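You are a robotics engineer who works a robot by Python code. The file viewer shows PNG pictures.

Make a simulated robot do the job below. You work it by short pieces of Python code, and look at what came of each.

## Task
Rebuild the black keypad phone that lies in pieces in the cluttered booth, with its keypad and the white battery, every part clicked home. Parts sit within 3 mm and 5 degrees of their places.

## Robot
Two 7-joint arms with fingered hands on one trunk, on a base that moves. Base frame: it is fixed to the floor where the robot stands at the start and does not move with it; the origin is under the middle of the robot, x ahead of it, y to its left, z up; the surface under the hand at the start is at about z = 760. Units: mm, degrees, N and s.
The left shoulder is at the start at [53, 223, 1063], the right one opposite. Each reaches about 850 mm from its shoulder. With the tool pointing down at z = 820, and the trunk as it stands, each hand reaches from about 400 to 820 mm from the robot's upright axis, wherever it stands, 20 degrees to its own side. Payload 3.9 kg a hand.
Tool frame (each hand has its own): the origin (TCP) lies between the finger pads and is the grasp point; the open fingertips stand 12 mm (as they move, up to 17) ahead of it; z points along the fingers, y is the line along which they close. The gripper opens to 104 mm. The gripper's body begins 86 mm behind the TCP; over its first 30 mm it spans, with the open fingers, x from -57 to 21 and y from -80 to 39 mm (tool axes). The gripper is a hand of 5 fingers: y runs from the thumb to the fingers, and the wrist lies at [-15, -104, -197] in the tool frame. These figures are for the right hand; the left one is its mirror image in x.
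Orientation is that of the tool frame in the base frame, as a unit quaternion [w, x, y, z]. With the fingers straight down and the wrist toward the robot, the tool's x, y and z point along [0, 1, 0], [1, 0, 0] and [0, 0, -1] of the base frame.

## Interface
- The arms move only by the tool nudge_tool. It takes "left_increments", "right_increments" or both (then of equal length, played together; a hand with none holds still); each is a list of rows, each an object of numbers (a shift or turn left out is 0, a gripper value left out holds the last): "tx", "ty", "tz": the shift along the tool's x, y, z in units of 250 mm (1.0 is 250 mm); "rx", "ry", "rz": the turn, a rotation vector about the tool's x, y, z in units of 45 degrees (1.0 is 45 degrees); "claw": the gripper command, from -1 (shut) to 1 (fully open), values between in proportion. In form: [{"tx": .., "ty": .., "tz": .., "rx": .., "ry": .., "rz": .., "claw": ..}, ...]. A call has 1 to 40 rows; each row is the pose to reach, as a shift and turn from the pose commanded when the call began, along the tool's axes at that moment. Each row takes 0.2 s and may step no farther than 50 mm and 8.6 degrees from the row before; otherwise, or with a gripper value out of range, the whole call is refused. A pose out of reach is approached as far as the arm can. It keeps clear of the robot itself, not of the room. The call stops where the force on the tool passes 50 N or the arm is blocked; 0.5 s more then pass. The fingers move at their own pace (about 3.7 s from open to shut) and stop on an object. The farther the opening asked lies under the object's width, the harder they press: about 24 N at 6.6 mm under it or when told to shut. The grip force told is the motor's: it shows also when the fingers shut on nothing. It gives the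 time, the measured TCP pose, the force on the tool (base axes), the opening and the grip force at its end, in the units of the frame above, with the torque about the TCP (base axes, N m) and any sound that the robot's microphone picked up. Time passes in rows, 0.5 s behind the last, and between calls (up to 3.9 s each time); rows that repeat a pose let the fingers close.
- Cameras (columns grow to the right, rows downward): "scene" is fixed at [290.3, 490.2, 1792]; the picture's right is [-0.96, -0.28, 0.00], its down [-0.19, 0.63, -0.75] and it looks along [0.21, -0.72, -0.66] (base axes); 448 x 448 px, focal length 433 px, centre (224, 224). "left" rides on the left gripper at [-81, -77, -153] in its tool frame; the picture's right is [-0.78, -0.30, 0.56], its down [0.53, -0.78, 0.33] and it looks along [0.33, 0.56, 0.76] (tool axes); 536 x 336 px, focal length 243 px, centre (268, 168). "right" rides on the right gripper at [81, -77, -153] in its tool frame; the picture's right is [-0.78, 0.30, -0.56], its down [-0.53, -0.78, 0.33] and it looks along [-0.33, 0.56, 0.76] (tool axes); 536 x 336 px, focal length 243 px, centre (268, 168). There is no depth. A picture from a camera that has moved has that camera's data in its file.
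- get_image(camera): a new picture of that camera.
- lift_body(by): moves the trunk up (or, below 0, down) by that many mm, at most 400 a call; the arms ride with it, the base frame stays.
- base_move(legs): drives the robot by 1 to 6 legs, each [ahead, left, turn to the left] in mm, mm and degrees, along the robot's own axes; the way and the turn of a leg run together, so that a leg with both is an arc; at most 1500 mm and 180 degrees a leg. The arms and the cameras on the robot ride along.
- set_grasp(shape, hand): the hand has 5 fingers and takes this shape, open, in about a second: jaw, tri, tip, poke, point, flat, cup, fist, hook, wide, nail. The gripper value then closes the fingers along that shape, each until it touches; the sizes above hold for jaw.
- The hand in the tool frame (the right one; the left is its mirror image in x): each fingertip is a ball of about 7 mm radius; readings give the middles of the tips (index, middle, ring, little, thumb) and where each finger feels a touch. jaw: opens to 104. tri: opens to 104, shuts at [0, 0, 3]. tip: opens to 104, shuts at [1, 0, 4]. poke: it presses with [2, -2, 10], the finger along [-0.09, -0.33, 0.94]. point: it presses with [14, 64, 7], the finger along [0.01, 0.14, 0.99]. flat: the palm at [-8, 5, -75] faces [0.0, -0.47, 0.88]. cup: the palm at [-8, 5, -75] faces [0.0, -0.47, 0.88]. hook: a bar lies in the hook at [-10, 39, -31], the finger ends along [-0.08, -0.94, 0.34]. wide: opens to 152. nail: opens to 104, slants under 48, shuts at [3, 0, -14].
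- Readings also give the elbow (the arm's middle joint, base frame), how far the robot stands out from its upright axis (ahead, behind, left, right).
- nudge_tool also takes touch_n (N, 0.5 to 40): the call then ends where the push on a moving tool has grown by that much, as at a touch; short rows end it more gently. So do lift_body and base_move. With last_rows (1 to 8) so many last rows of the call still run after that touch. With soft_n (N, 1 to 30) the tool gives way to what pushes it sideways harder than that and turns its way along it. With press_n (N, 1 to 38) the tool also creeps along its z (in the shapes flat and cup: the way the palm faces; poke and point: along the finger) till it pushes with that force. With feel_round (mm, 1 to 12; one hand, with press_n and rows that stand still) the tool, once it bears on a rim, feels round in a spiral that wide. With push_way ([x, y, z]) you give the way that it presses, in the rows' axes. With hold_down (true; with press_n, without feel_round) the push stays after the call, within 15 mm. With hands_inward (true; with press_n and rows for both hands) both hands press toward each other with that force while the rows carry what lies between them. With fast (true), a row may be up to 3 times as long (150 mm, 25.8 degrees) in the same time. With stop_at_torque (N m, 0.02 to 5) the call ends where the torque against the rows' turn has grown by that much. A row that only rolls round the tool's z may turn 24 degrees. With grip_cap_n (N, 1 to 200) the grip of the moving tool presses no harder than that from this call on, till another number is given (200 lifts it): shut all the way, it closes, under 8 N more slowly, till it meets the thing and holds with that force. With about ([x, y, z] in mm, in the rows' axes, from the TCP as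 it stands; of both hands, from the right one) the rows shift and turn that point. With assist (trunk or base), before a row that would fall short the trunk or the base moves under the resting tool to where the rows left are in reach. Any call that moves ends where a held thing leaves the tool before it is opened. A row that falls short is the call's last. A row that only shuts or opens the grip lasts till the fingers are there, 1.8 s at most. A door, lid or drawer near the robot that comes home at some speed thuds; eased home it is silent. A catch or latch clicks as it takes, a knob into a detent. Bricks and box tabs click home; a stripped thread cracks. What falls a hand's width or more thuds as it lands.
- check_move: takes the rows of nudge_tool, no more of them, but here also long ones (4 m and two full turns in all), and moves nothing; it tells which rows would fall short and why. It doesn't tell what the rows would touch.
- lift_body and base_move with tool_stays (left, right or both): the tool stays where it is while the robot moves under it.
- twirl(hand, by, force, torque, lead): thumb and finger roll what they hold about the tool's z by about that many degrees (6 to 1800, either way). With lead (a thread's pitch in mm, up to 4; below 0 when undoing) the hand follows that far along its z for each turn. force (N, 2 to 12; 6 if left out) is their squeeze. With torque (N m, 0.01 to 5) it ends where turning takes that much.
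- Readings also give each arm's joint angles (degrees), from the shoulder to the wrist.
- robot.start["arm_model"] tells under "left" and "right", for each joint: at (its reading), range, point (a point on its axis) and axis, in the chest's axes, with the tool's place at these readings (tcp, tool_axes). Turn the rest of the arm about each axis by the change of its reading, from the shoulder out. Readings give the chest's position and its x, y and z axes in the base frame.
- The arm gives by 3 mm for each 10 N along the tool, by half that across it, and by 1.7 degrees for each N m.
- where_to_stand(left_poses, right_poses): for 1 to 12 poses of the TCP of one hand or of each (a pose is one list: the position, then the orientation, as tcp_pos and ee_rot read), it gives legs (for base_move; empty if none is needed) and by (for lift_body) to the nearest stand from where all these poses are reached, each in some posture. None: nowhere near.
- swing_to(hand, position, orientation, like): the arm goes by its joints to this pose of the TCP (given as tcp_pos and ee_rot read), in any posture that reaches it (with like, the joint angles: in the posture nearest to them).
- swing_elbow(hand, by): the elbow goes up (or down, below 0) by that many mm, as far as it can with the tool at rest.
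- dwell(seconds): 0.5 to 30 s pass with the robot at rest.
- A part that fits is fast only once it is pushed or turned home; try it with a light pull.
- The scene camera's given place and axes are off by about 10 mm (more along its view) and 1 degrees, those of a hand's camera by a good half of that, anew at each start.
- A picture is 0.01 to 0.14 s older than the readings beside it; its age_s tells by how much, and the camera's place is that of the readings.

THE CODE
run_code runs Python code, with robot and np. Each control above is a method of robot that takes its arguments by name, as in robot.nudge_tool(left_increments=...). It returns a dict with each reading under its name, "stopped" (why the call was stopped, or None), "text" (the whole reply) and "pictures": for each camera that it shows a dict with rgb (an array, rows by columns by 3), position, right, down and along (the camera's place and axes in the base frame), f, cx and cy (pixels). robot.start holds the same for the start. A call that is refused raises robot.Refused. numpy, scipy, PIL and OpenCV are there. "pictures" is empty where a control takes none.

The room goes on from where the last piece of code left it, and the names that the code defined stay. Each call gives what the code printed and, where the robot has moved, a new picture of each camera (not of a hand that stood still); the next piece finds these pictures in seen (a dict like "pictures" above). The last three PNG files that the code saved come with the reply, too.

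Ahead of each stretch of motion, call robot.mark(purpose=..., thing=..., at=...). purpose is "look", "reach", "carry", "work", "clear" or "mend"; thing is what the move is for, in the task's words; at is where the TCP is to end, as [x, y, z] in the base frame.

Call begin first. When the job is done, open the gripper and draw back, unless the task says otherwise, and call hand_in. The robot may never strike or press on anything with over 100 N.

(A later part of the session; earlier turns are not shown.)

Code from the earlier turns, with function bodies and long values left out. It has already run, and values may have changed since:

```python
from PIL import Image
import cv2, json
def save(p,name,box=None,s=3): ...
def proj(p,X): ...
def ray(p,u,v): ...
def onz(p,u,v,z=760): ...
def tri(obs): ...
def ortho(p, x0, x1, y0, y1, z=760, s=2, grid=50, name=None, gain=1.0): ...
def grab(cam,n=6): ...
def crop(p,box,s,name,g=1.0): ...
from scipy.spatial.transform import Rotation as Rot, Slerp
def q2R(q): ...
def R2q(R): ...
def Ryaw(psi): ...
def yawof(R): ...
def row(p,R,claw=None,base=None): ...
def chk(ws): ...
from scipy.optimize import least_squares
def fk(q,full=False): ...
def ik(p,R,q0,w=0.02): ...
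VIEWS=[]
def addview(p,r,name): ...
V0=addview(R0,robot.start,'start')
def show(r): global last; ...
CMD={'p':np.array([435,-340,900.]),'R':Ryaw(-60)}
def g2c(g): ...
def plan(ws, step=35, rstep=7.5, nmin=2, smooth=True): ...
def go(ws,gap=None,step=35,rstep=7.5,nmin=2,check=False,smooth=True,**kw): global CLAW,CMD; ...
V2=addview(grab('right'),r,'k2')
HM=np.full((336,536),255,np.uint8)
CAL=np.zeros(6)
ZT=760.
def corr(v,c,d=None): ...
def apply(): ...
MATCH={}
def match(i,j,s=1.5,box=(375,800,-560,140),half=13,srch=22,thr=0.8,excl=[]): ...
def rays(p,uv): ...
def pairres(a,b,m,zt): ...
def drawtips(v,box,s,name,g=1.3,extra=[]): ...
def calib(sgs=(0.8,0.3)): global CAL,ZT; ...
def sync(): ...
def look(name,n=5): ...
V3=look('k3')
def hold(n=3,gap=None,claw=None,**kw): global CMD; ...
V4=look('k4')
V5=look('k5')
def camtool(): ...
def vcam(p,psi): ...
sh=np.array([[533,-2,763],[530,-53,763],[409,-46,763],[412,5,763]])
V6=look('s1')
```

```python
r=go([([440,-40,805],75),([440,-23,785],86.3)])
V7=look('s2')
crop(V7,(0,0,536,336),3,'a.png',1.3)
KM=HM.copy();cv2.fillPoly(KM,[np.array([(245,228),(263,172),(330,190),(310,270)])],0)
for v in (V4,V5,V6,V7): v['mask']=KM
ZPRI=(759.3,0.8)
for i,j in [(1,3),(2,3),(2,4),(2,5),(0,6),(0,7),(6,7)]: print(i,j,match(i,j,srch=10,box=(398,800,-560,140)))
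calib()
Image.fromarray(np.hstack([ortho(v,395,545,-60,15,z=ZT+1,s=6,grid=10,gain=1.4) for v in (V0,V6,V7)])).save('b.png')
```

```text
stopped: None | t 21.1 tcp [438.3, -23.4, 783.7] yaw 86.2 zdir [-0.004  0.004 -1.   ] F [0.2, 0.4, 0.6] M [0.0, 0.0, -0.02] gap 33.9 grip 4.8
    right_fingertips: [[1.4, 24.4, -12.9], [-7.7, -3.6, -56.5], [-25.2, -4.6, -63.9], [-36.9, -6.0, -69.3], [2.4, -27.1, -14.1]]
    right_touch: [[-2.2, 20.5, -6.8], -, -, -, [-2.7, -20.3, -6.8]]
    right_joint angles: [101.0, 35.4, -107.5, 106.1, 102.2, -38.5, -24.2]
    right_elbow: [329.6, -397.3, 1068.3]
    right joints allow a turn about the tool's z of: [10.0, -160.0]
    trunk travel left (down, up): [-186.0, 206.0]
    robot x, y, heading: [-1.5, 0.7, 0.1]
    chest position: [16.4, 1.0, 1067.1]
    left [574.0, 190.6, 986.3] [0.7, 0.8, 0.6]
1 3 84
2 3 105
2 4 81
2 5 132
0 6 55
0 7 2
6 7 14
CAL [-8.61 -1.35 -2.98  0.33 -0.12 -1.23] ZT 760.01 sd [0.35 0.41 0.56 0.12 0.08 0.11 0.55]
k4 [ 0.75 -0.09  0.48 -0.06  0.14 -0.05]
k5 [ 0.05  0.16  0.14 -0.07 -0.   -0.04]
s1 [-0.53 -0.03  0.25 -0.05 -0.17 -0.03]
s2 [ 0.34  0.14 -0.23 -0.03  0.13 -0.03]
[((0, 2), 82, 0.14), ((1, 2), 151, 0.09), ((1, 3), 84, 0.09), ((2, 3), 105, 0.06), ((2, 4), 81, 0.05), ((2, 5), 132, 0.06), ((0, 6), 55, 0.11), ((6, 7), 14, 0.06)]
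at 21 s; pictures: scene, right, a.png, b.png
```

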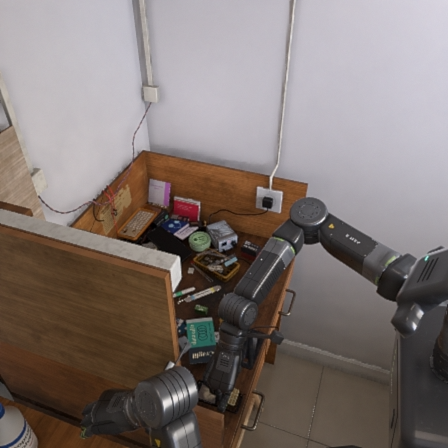

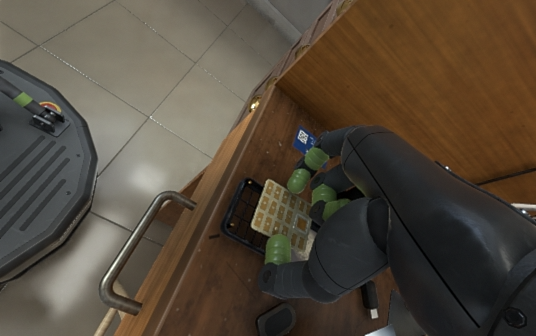

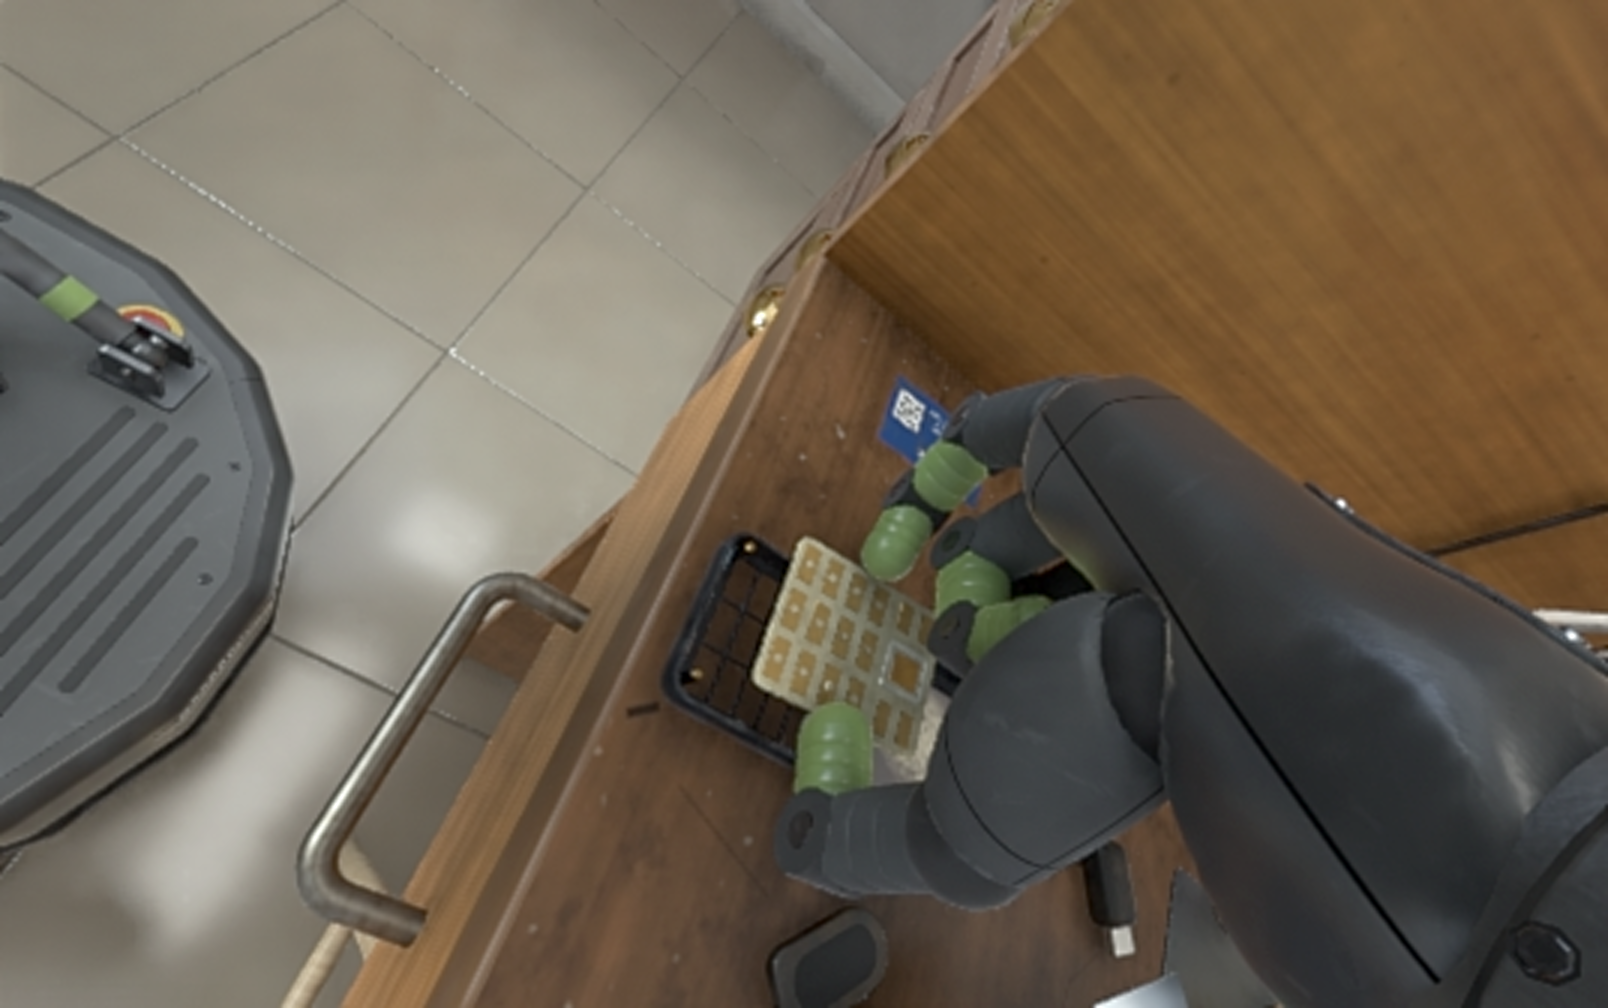

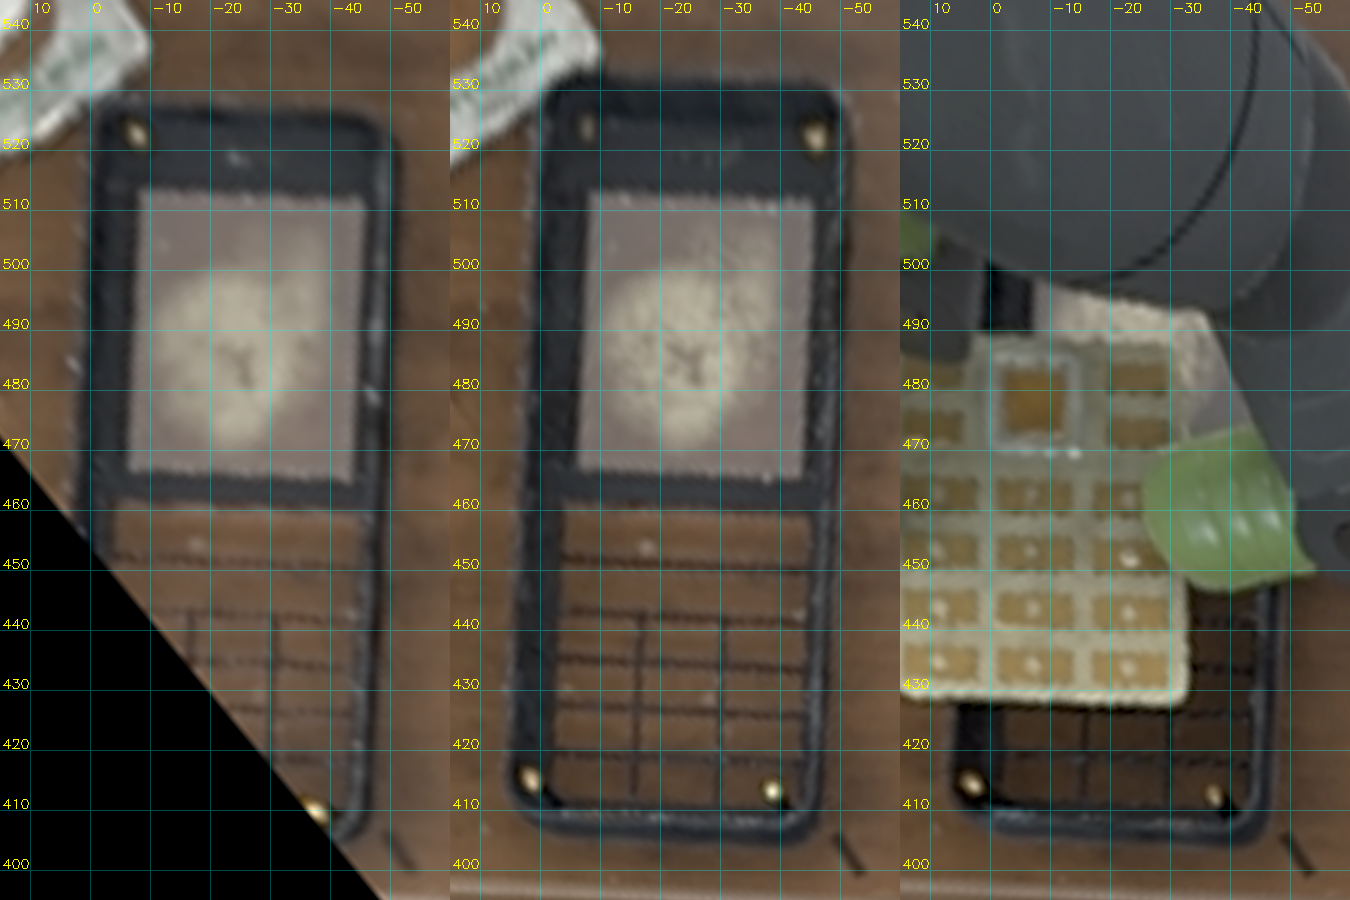

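```python
def frameR(yaw,pitch=0,roll=0): return Rot.from_euler('ZYX',[yaw,pitch,roll],degrees=True).as_matrix()
def local(v,c,R,ax,ay,s=8,grid=5,gain=1.4):
    # picture of the plane through c with axes R; up=+x local, left=+y local
    w=dict(v);w['position']=R.T@(v['position']-np.array(c))
    for k in('right','down','along'): w[k]=R.T@v[k]
    return ortho(w,ax[0],ax[1],ay[0],ay[1],z=0,s=s,grid=grid,gain=gain)
def samp(v,X,img=None):
    uv=(proj(v,X)-.5)
    from scipy.ndimage import map_coordinates
    return map_coordinates(img,[uv[:,1],uv[:,0]],order=1,mode='nearest')
def feat(v,s1=0.7,s2=4,ch=None):
    g=np.array(v['rgb']).astype(np.float32);g=np.log(8+(g.mean(2) if ch is None else g[...,ch]))
    return cv2.GaussianBlur(g,(0,0),s1)-cv2.GaussianBlur(g,(0,0),s2)
def track(vref,cref,Rref,ptsl,v,x0,zsig=0.5,ch=None,tsig=10):
    x=np.array(x0,float)
    for s1 in (1.5,0.7):
        T=samp(vref,cref+ptsl@Rref.T,feat(vref,s1,4,ch));T=(T-T.mean())/T.std();F=feat(v,s1,4,ch)
        def f(x):
            I=samp(v,x[:3]+ptsl@frameR(*x[3:]).T,F);I=(I-I.mean())/I.std()
            return np.r_[(I-T)*np.sqrt(150/len(T)),(x[2]-x0[2])/zsig,x[4]/tsig,x[5]/tsig]
        s=least_squares(f,x,diff_step=None,jac=lambda x:np.stack([(f(x+e*.05)-f(x-e*.05))/.1 for e in np.eye(6)],1));x=s.x
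    return x,1-np.sum(s.fun[:-3]**2)/300
a=ortho(V3,395,465,-385,-320,z=ZT+2.3,s=7,grid=10)
b=ortho(V7,400,470,-55,10,z=V7['tp'][2]+7.2,s=7,grid=10,gain=1.3)
c=ortho(V6,400,470,-55,10,z=ZT+.8,s=7,grid=10,gain=1.5)
Image.fromarray(np.hstack([a,b,c])).save('a.png')
print(V7['tp'],V7['position'],V7['tR'].T@(V7['position']-V7['tp']),camtool()[0])
# brass bosses
def o2uv(v,c,r,x1,y1,s,z): return proj(v,[x1-r/s,y1-c/s,z])
for obs in ([(V6,530-450,779),(V7,971-900,784)],[(V0,317,811),(V6,772-450,791),(V7,1215-900,796)],[(V0,137,133),(V6,587-450,127)]):
    print(tri([(v,*o2uv(v,c,r_,545,15,6,ZT+1)) for v,c,r_ in obs]))
crop(V6,(140,85,280,180),10,'b.png',1.8)
crop(V7,(210,165,330,275),10,'c.png',1.8)
```

```text
[438.3 -23.4 783.7] [343.56306762 -96.95711343 933.44799827] [  90.294664    -79.06980656 -149.68312405] [  89.55798411  -79.55726809 -149.97940316]
(array([410.44569349,  -2.55794816, 771.04610859]), [array([-0.2,  0.2]), array([0.3, 0. ])])
(array([409.00799377, -40.61018857, 769.98423989]), [array([-0.1, -0. ]), array([-0.2,  0.1]), array([0.3, 0.2])])
(array([522.31150173,  -8.41024341, 762.55730615]), [array([-0., -0.]), array([0., 0.])])
at 21 s; pictures: a.png, b.png, c.png
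```

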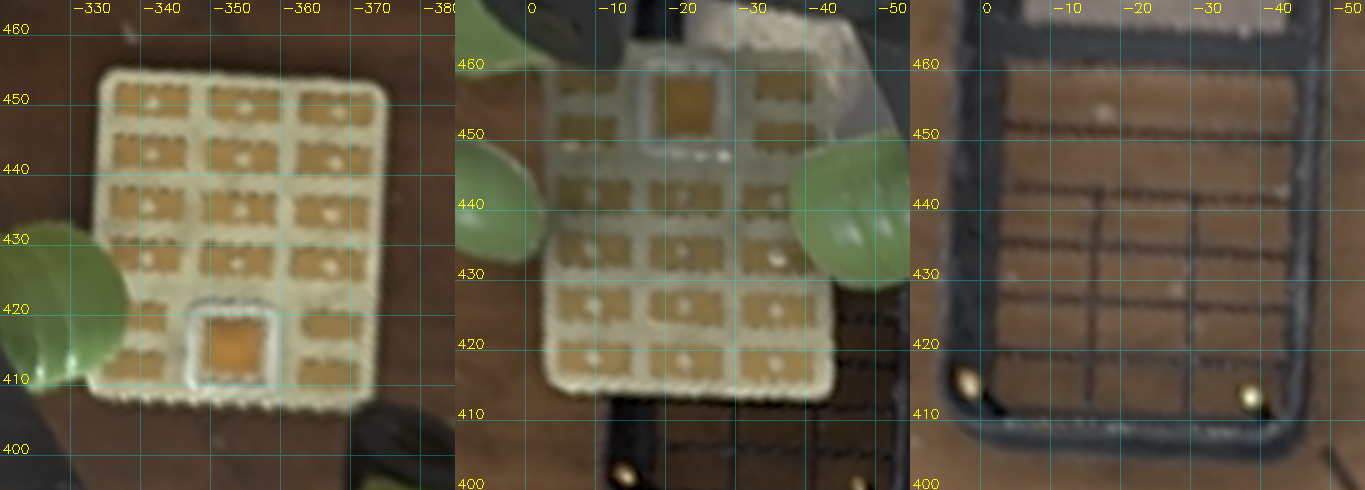

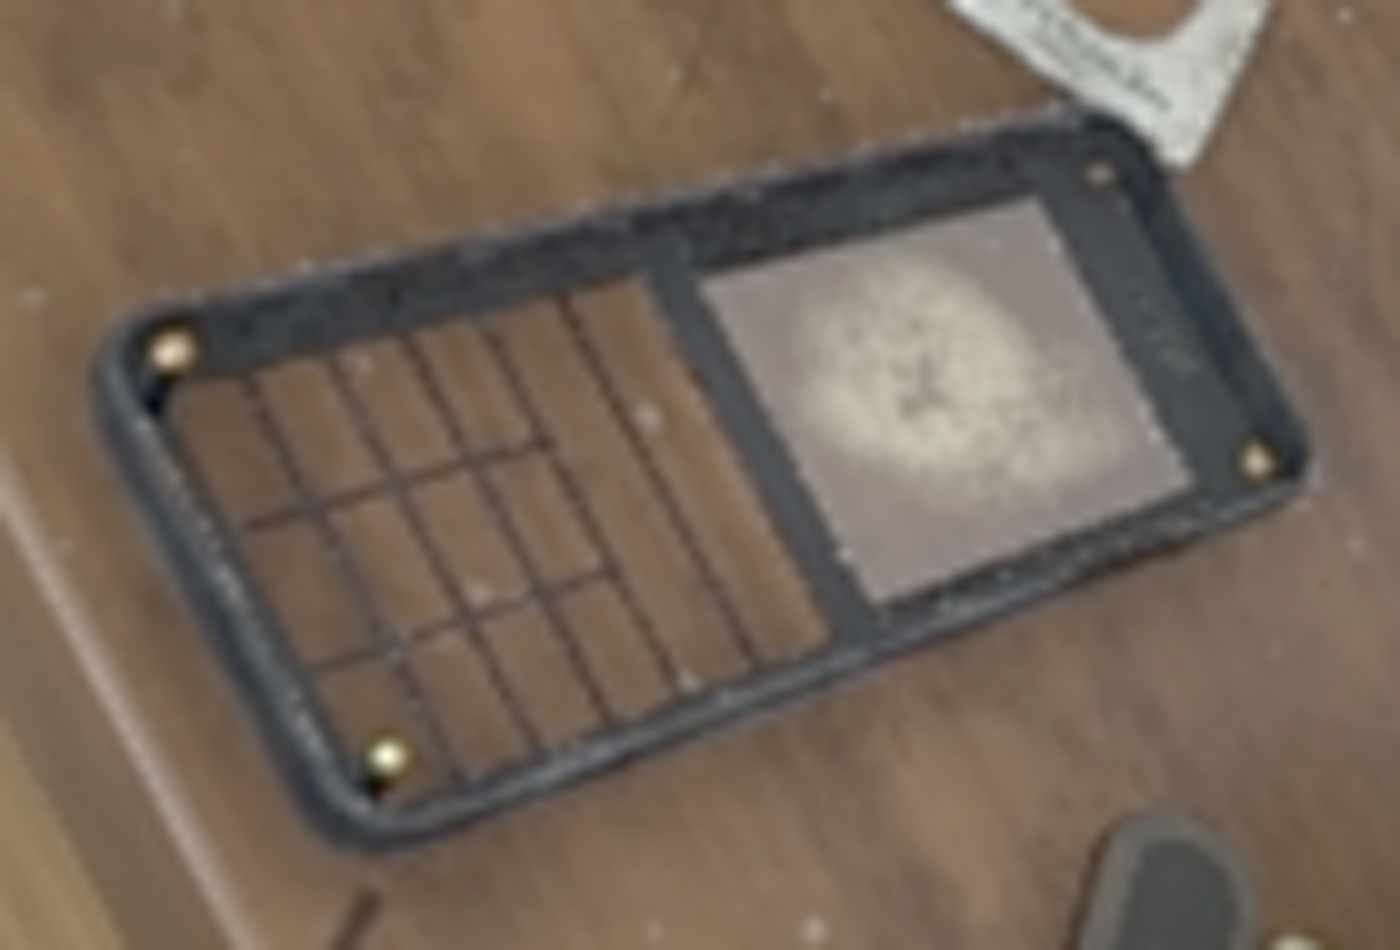

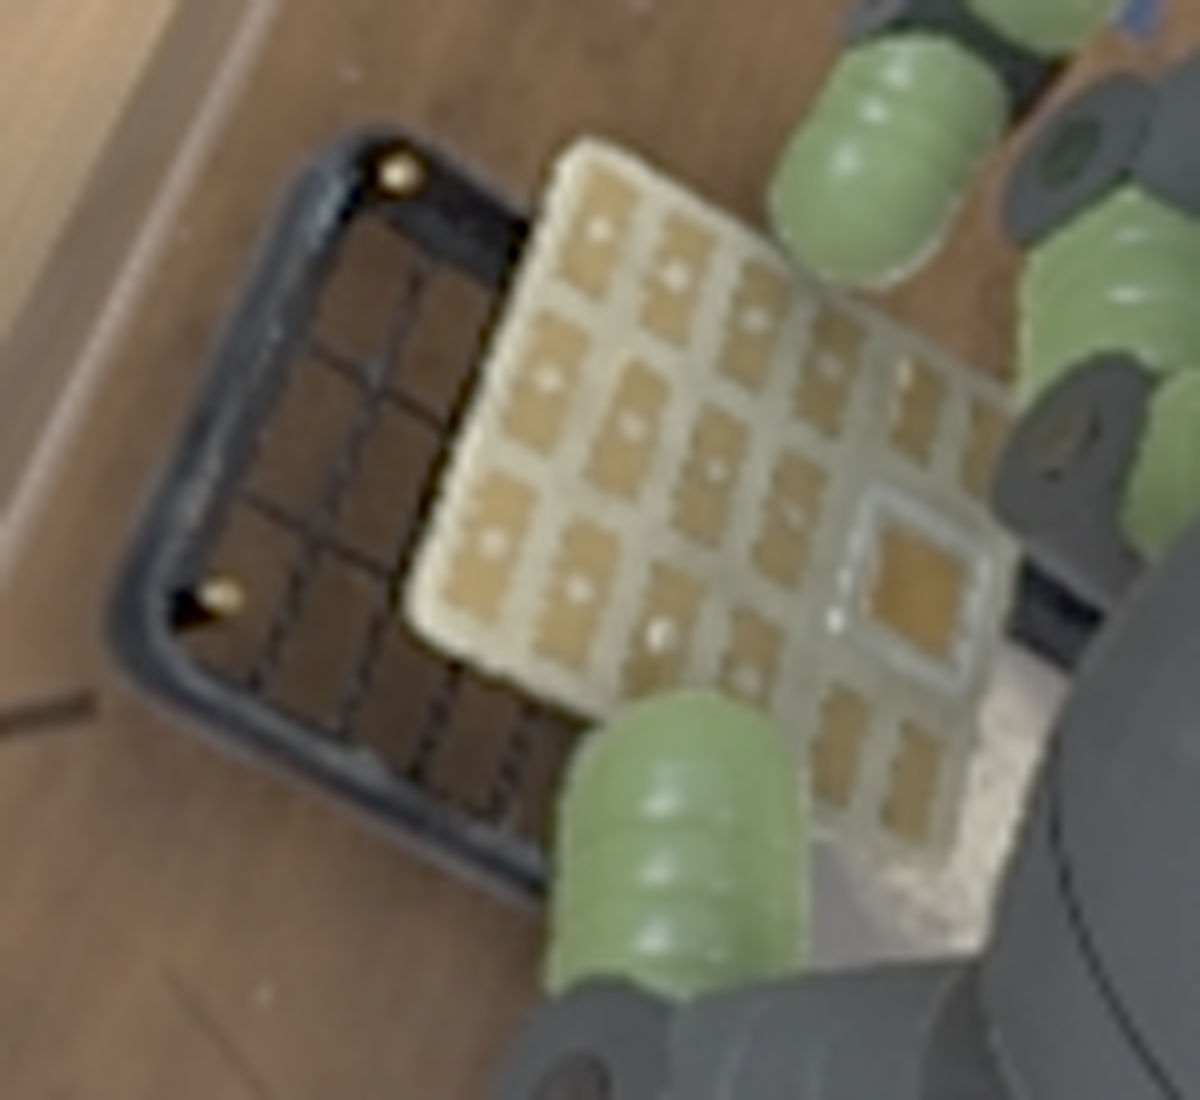

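```python
def gridpts(x0,x1,y0,y1,st=0.7):
    X,Y=np.meshgrid(np.arange(x0,x1,st),np.arange(y0,y1,st),indexing='ij');return np.stack([X.ravel(),Y.ravel(),0*X.ravel()],1)
KC=np.array([430.9,-354.0,ZT+2.3]);KR=frameR(177)
kp=gridpts(-22,21,-18.5,18.5);kp=kp[~((kp[:,1]<-12)&(abs(kp[:,0]-2)<13))&~((kp[:,0]>16)&(kp[:,1]>7))]
x,c=track(V2,KC,KR,kp,V7,[438.5,-23.5,790.9,-2,0,0]);print(x.round(2),c)
KX=x
def rrect(L,W,r=4,z=0):
    out=[]
    for (sx,sy,a0) in [(1,1,0),(-1,1,90),(-1,-1,180),(1,-1,270)]:
        for a in np.radians(a0+np.linspace(0,90,5)): out.append([sx*(L/2-r)+r*np.cos(a),sy*(W/2-r)+r*np.sin(a),z])
    return np.array(out)
SC=np.array([465.6,-24.1,ZT]);SYAW=-2.3
ims=[local(V2,KC,KR,(-35,35),(-30,30),s=6)]
Image.fromarray(np.hstack(ims+[local(V7,x[:3],frameR(*x[3:]),(-35,35),(-30,30),s=6)])).save('a.png')
Image.fromarray(np.hstack([local(v,SC+[0,0,h],frameR(SYAW),(-70,70),(-32,32),s=6,gain=1.7) for v,h in [(V6,.8),(V7,.8),(V6,8.5),(V7,8.5),(V0,8.5)]])).save('b.png')
```

```text
[438.08 -23.01 791.02  -2.22  -4.63   0.98] 0.8438583673676139
at 21 s; pictures: a.png, b.png
```

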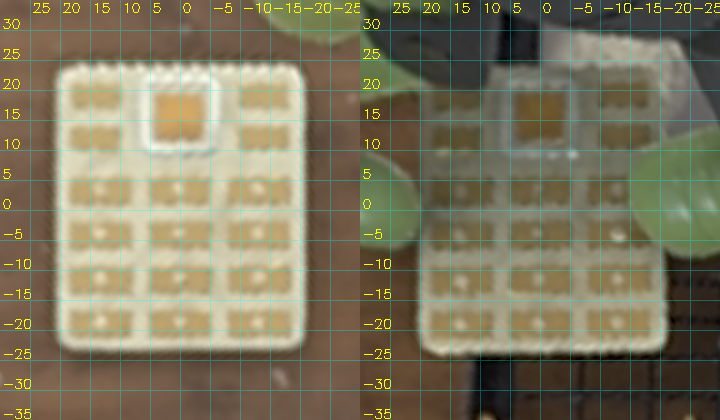

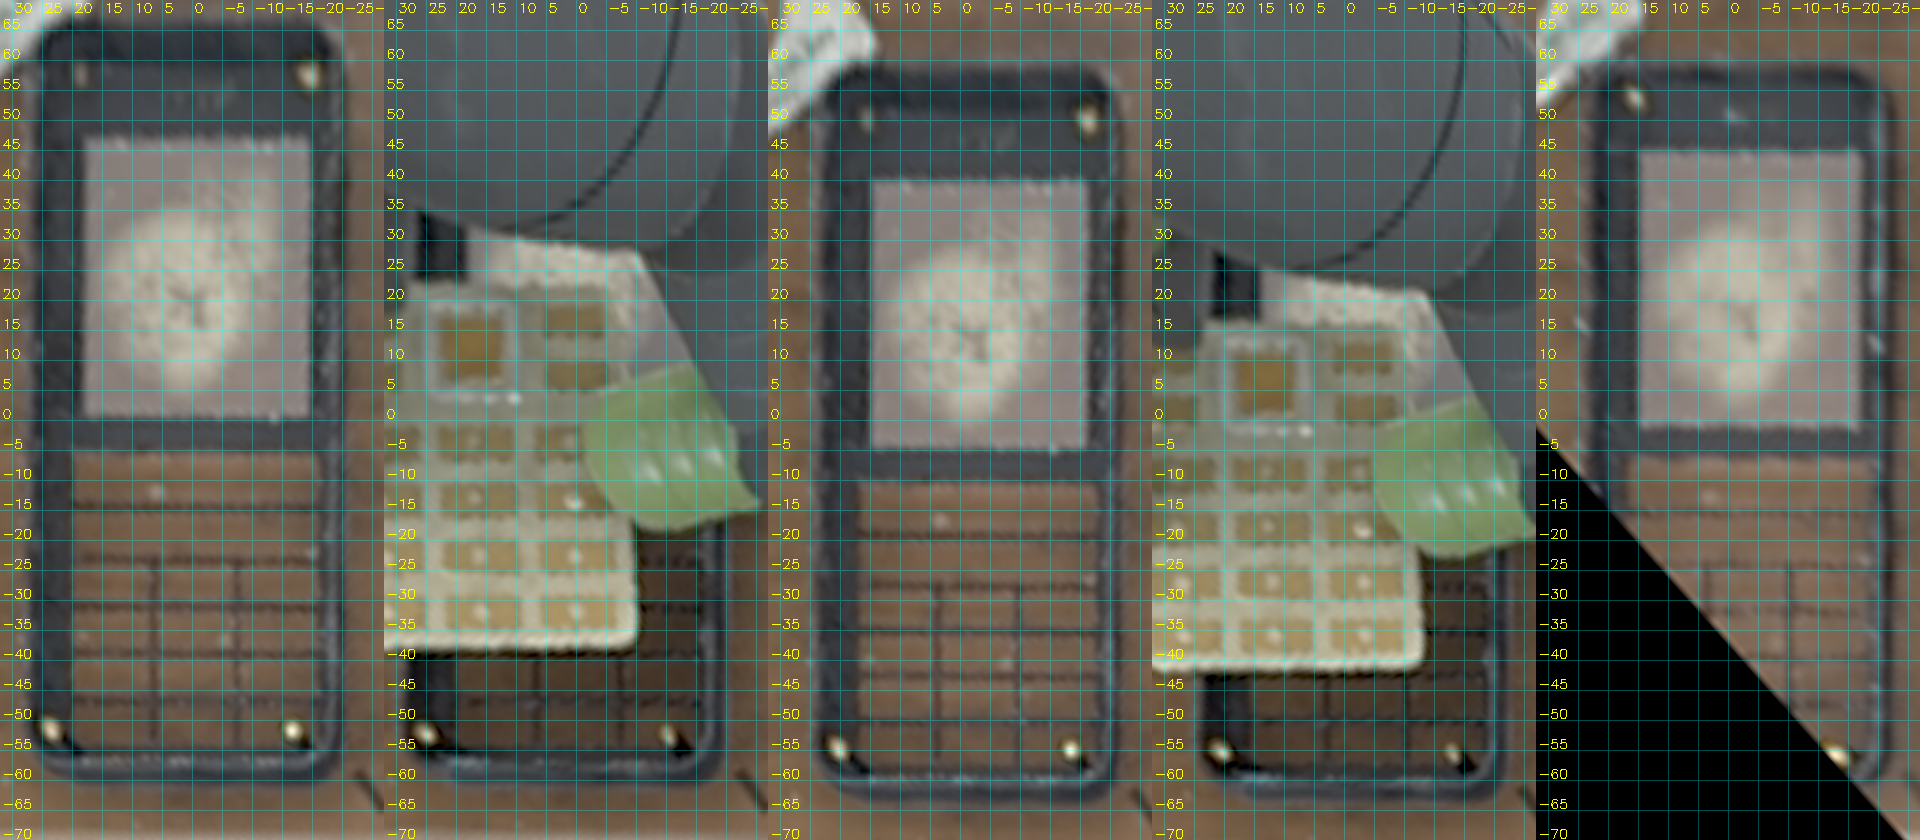

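```python
def rel(d,dyaw=0,via=None,**kw):
    R=Rot.from_euler('z',dyaw,degrees=True).as_matrix()@CMD['R']
    ws=[(CMD['p']+np.array(via),R)] if via is not None else []
    return go(ws+[(CMD['p']+np.array(d),R)],**kw)
SC=np.array([465.3,-24.8,ZT])
r=rel([-2.9,-0.5,-18],via=[-2.9,-0.5,-8],step=6,touch_n=2)
V8=look('s3');V8['mask']=KM
sp=gridpts(-62,-46,-26,26,0.8);sp[:,2]=0
def relocal(v,refs,box=(398,620,-160,130),**kw):
    # refine this view's pose on the desk's marks against earlier views
    j=[k for k,w in enumerate(VIEWS) if w is v][0];ms=[]
    for i in refs:
        match(i,j,srch=8,box=box,**kw)
        if (i,j) in MATCH: ms.append((i,MATCH[(i,j)]))
    def f(d):
        c=corr(v,CAL,d);res=[d/[.4,.4,.4,.12,.12,.12]]
        for i,m in ms:
            par,per,_,_=pairres(VIEWS[i],c,m,ZT);res+=[(par/.3)/np.sqrt(1+(par/.3)**2/2),np.sign(per)*np.sqrt(np.log1p((per/.3)**2))]
        return np.concatenate(res)
    v['d']=least_squares(f,np.zeros(6)).x;v.update(corr(v,CAL,v['d']));print('reloc',v['d'].round(2),[(i,len(m)) for i,m in ms])
relocal(V8,[6,7])
x,c=track(V2,KC,KR,kp,V8,np.r_[KX[:3]+V8['tp']-V7['tp'],KX[3:]]);print(x.round(2),c)
Image.fromarray(np.hstack([local(V8,SC+[0,0,h],frameR(SYAW),(-70,10),(-35,35),s=8,gain=1.7) for h in (.8,x[2]-ZT)])).save('b.png')
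```

```text
stopped: None | t 22.4 tcp [436.0, -23.5, 763.3] yaw 86.2 zdir [-0.002 -0.002 -1.   ] F [0.2, -0.1, -0.4] M [-0.01, 0.0, -0.02] gap 34.5 grip 4.8
    right_fingertips: [[2.0, 23.8, -13.7], [-7.7, -3.6, -56.5], [-25.2, -4.6, -63.9], [-36.9, -6.0, -69.3], [3.1, -28.1, -14.2]]
    right_touch: [[-1.2, 18.6, -10.0], -, -, -, [3.1, -22.0, -7.7]]
    right_joint angles: [99.2, 34.9, -108.7, 106.0, 99.6, -37.1, -23.3]
    right_elbow: [333.5, -394.7, 1060.5]
    right joints allow a turn about the tool's z of: [10.0, -160.0]
    trunk travel left (down, up): [-186.0, 206.0]
    robot x, y, heading: [-1.5, 0.7, 0.1]
    chest position: [16.5, 1.0, 1067.1]
    left [574.1, 190.7, 986.0] [0.1, 0.1, -0.8]
reloc [-0.12 -0.59 -0.01  0.18 -0.07 -0.02] [(6, 13), (7, 19)]
[ 4.3558e+02 -2.3930e+01  7.7073e+02 -5.1900e+00  5.7000e-01  5.1000e-01] 0.9140192555152176
at 22 s; pictures: scene, right, b.png
```

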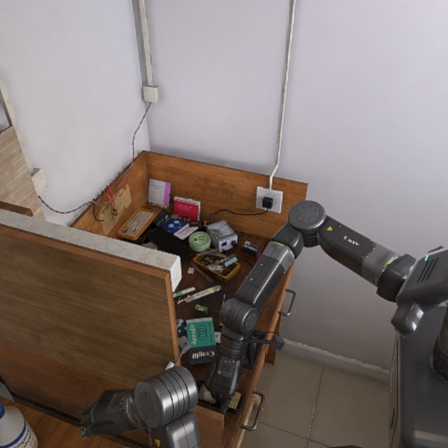

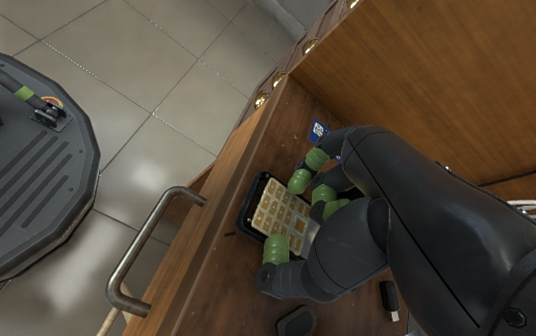

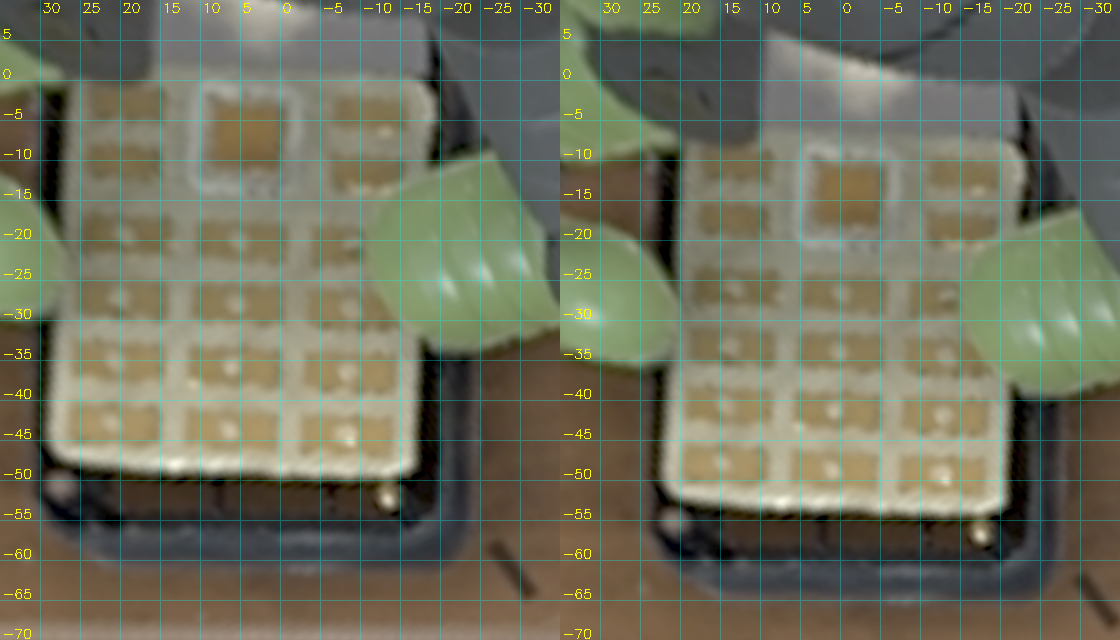

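```python
crop(V8,(220,155,330,275),10,'a.png',1.8)
Image.fromarray(np.hstack([local(v,SC+[0,0,0],frameR(SYAW),(-85,10),(-60,35),s=7,gain=1.7) for v in (V7,V8)])).save('b.png')
```

```text
at 22 s; pictures: a.png, b.png
```

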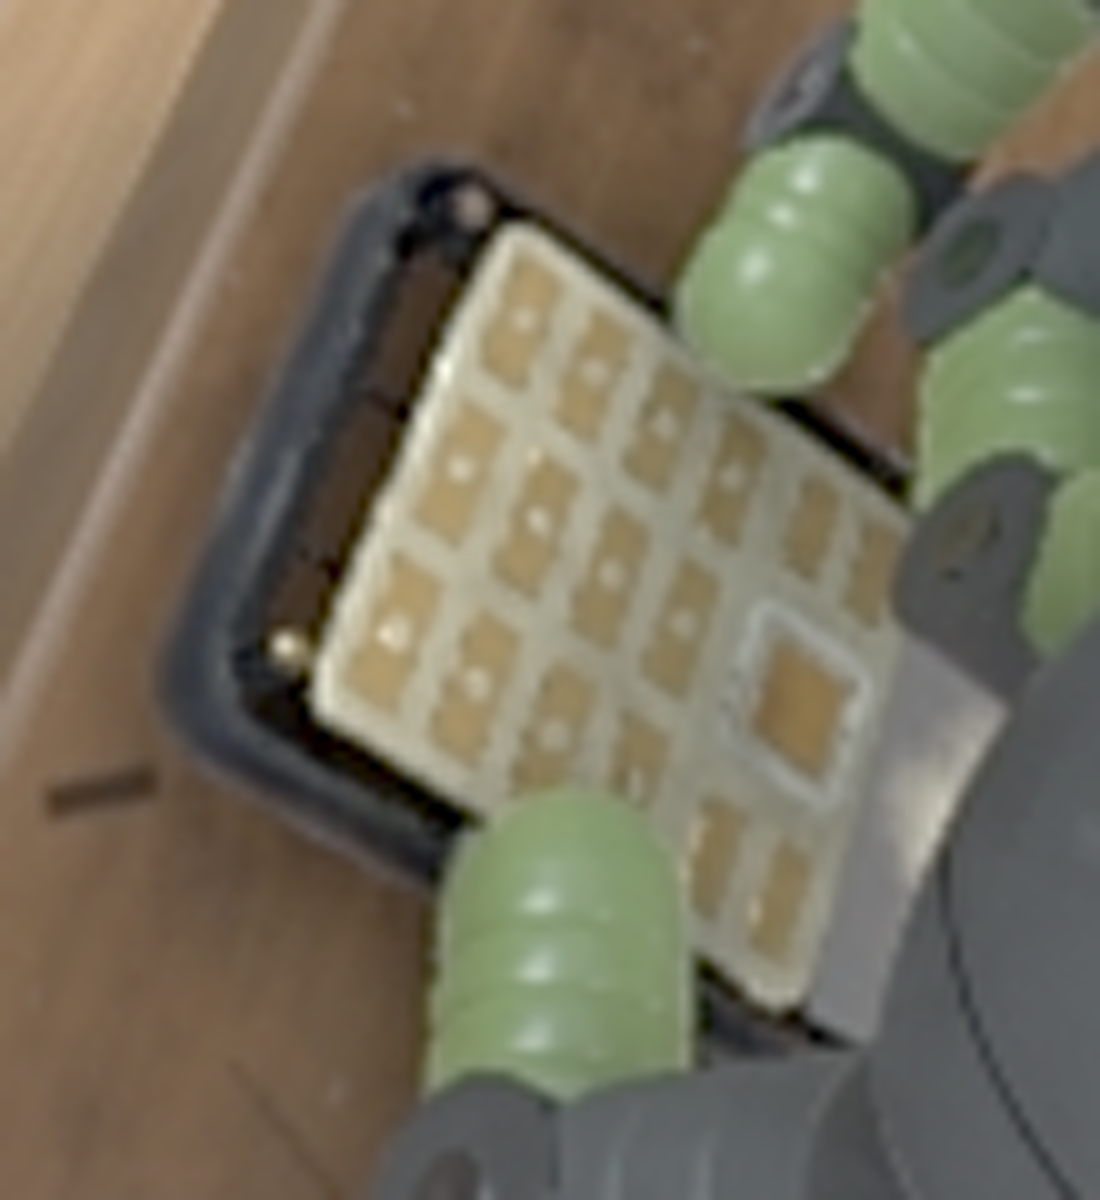

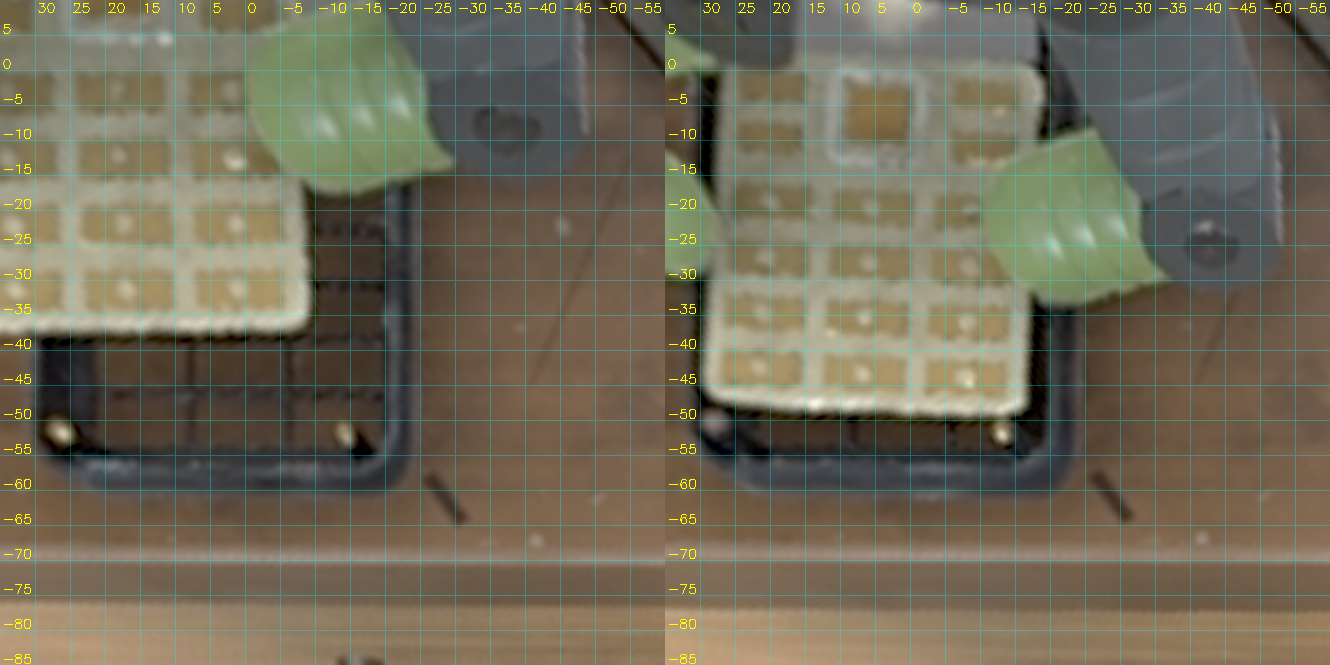

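```python
np.set_printoptions(suppress=True)
for v,x0 in [(V4,[431,-354,762.3,177,0,0]),(V5,[431,-353,791,177,0,0]),(V7,KX),(V8,x)]:
    xx,c=track(V2,KC,KR,kp,v,x0,zsig=10);print(v['name'],xx.round(2),round(c,2),'in tool',(v['tR'].T@(xx[:3]-v['tp'])).round(2))
```

```text
k4 [ 432.35 -352.45  763.98  177.22    0.56   -0.27] 0.94 in tool [ 0.25 -1.57 -9.08]
k5 [ 433.34 -350.81  796.82  177.88   -1.98   -0.07] 0.92 in tool [  1.81  -2.25 -12.72]
s2 [436.76 -24.12 793.12  -2.08  -3.61   0.44] 0.85 in tool [ 1.53 -0.78 -9.42]
s3 [434.46 -24.84 772.5   -5.06   1.36   0.34] 0.92 in tool [ 1.47 -1.45 -9.2 ]
at 22 s; pictures: none, as the robot has not moved
```

```python
r=rel([0.6,0.3,0.5],dyaw=2.0,nmin=2)
V9=look('s4');V9['mask']=KM;relocal(V9,[6,7])
x,c=track(V2,KC,KR,kp,V9,np.r_[x[:3]+V9['tp']-V8['tp'],x[3:]]);print(x.round(2),c)
Image.fromarray(np.hstack([local(V9,SC+[0,0,h],frameR(SYAW),(-70,10),(-35,35),s=8,gain=1.7) for h in (.8,x[2]-ZT)])).save('b.png')
```

```text
stopped: stopped in row 2 (right hand): the held thing left the tool; the commanded pose is now the measured one | t 23.5 tcp [435.4, -24.7, 765.9] yaw 88.2 zdir [-0.006 -0.002 -1.   ] F [-0.5, -0.1, -0.1] M [0.02, -0.01, 0.0] gap 24.3 grip 0.2
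    right_fingertips: [[2.8, 17.4, -14.3], [-8.1, -3.5, -51.8], [-25.1, -7.1, -59.9], [-36.1, -6.8, -65.1], [2.7, -20.9, -15.6]]
    right_joint angles: [98.7, 34.9, -107.7, 105.2, 101.6, -38.5, -26.7]
    right_elbow: [332.1, -396.9, 1055.5]
    right joints allow a turn about the tool's z of: [10.0, -160.0]
    trunk travel left (down, up): [-185.0, 207.0]
    robot x, y, heading: [-1.5, 0.7, 0.1]
    chest position: [16.5, 1.0, 1067.1]
    stopped in row 2 (right hand): the held thing left the tool; the commanded pose is now the measured one
    left [574.1, 190.7, 986.0] [0.7, -0.7, 0.1]
reloc [ 0.41 -0.43  0.02  0.04  0.15  0.15] [(6, 12), (7, 14)]
[435.99 -19.12 773.41  -1.94  -0.87  -2.54] 0.21676651625616894
at 24 s; pictures: scene, right, b.png
```

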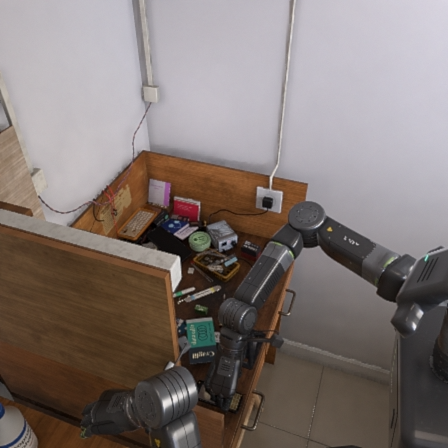

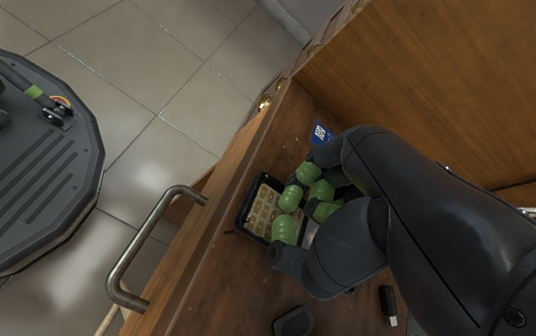

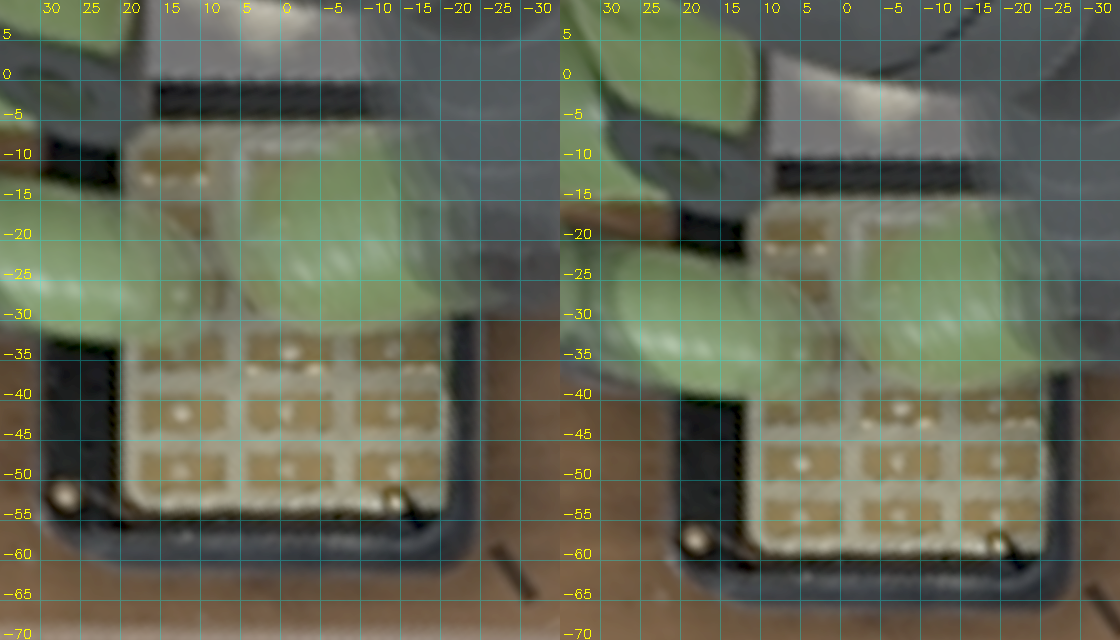

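```python
VIEWS.pop();[MATCH.pop(k) for k in list(MATCH) if 9 in k]
V9=look('s4');V9['mask']=KM;relocal(V9,[6,7])
kp2=kp[kp[:,0]<-2]
for h in (2.3,3.5):
    x,c=track(V2,KC,KR,kp2,V9,[434.3,-25,ZT+h,-2.5,0,0],zsig=.1);print(x.round(2),c,frameR(SYAW).T@(x[:3]-SC))
x,c=track(V2,KC,KR,kp2,V9,[434.3,-25,ZT+h,-2.5,0,0],zsig=10);print(x.round(2),c)
crop(V9,(220,155,330,275),10,'a.png',1.8)
Image.fromarray(np.hstack([local(v,SC+[0,0,h],frameR(SYAW),(-70,10),(-35,35),s=8,gain=1.9) for v,h in ((V9,2.5),(V9,8.8),(V7,8.8))])).save('b.png')
```

```text
reloc [ 0.42 -0.44  0.03  0.05  0.16  0.14] [(6, 12), (7, 14)]
[434.84 -25.17 762.32  -1.94  -2.82   0.16] 0.902583832075816 [-30.41811901  -1.59223998   2.3008258 ]
[434.2  -25.85 763.51  -2.19  -2.44  -0.51] 0.9027585699912277 [-31.03576126  -2.30231474   3.4999369 ]
[434.52 -25.51 762.93  -2.06  -2.67  -0.19] 0.902752162651441
at 24 s; pictures: a.png, b.png
```

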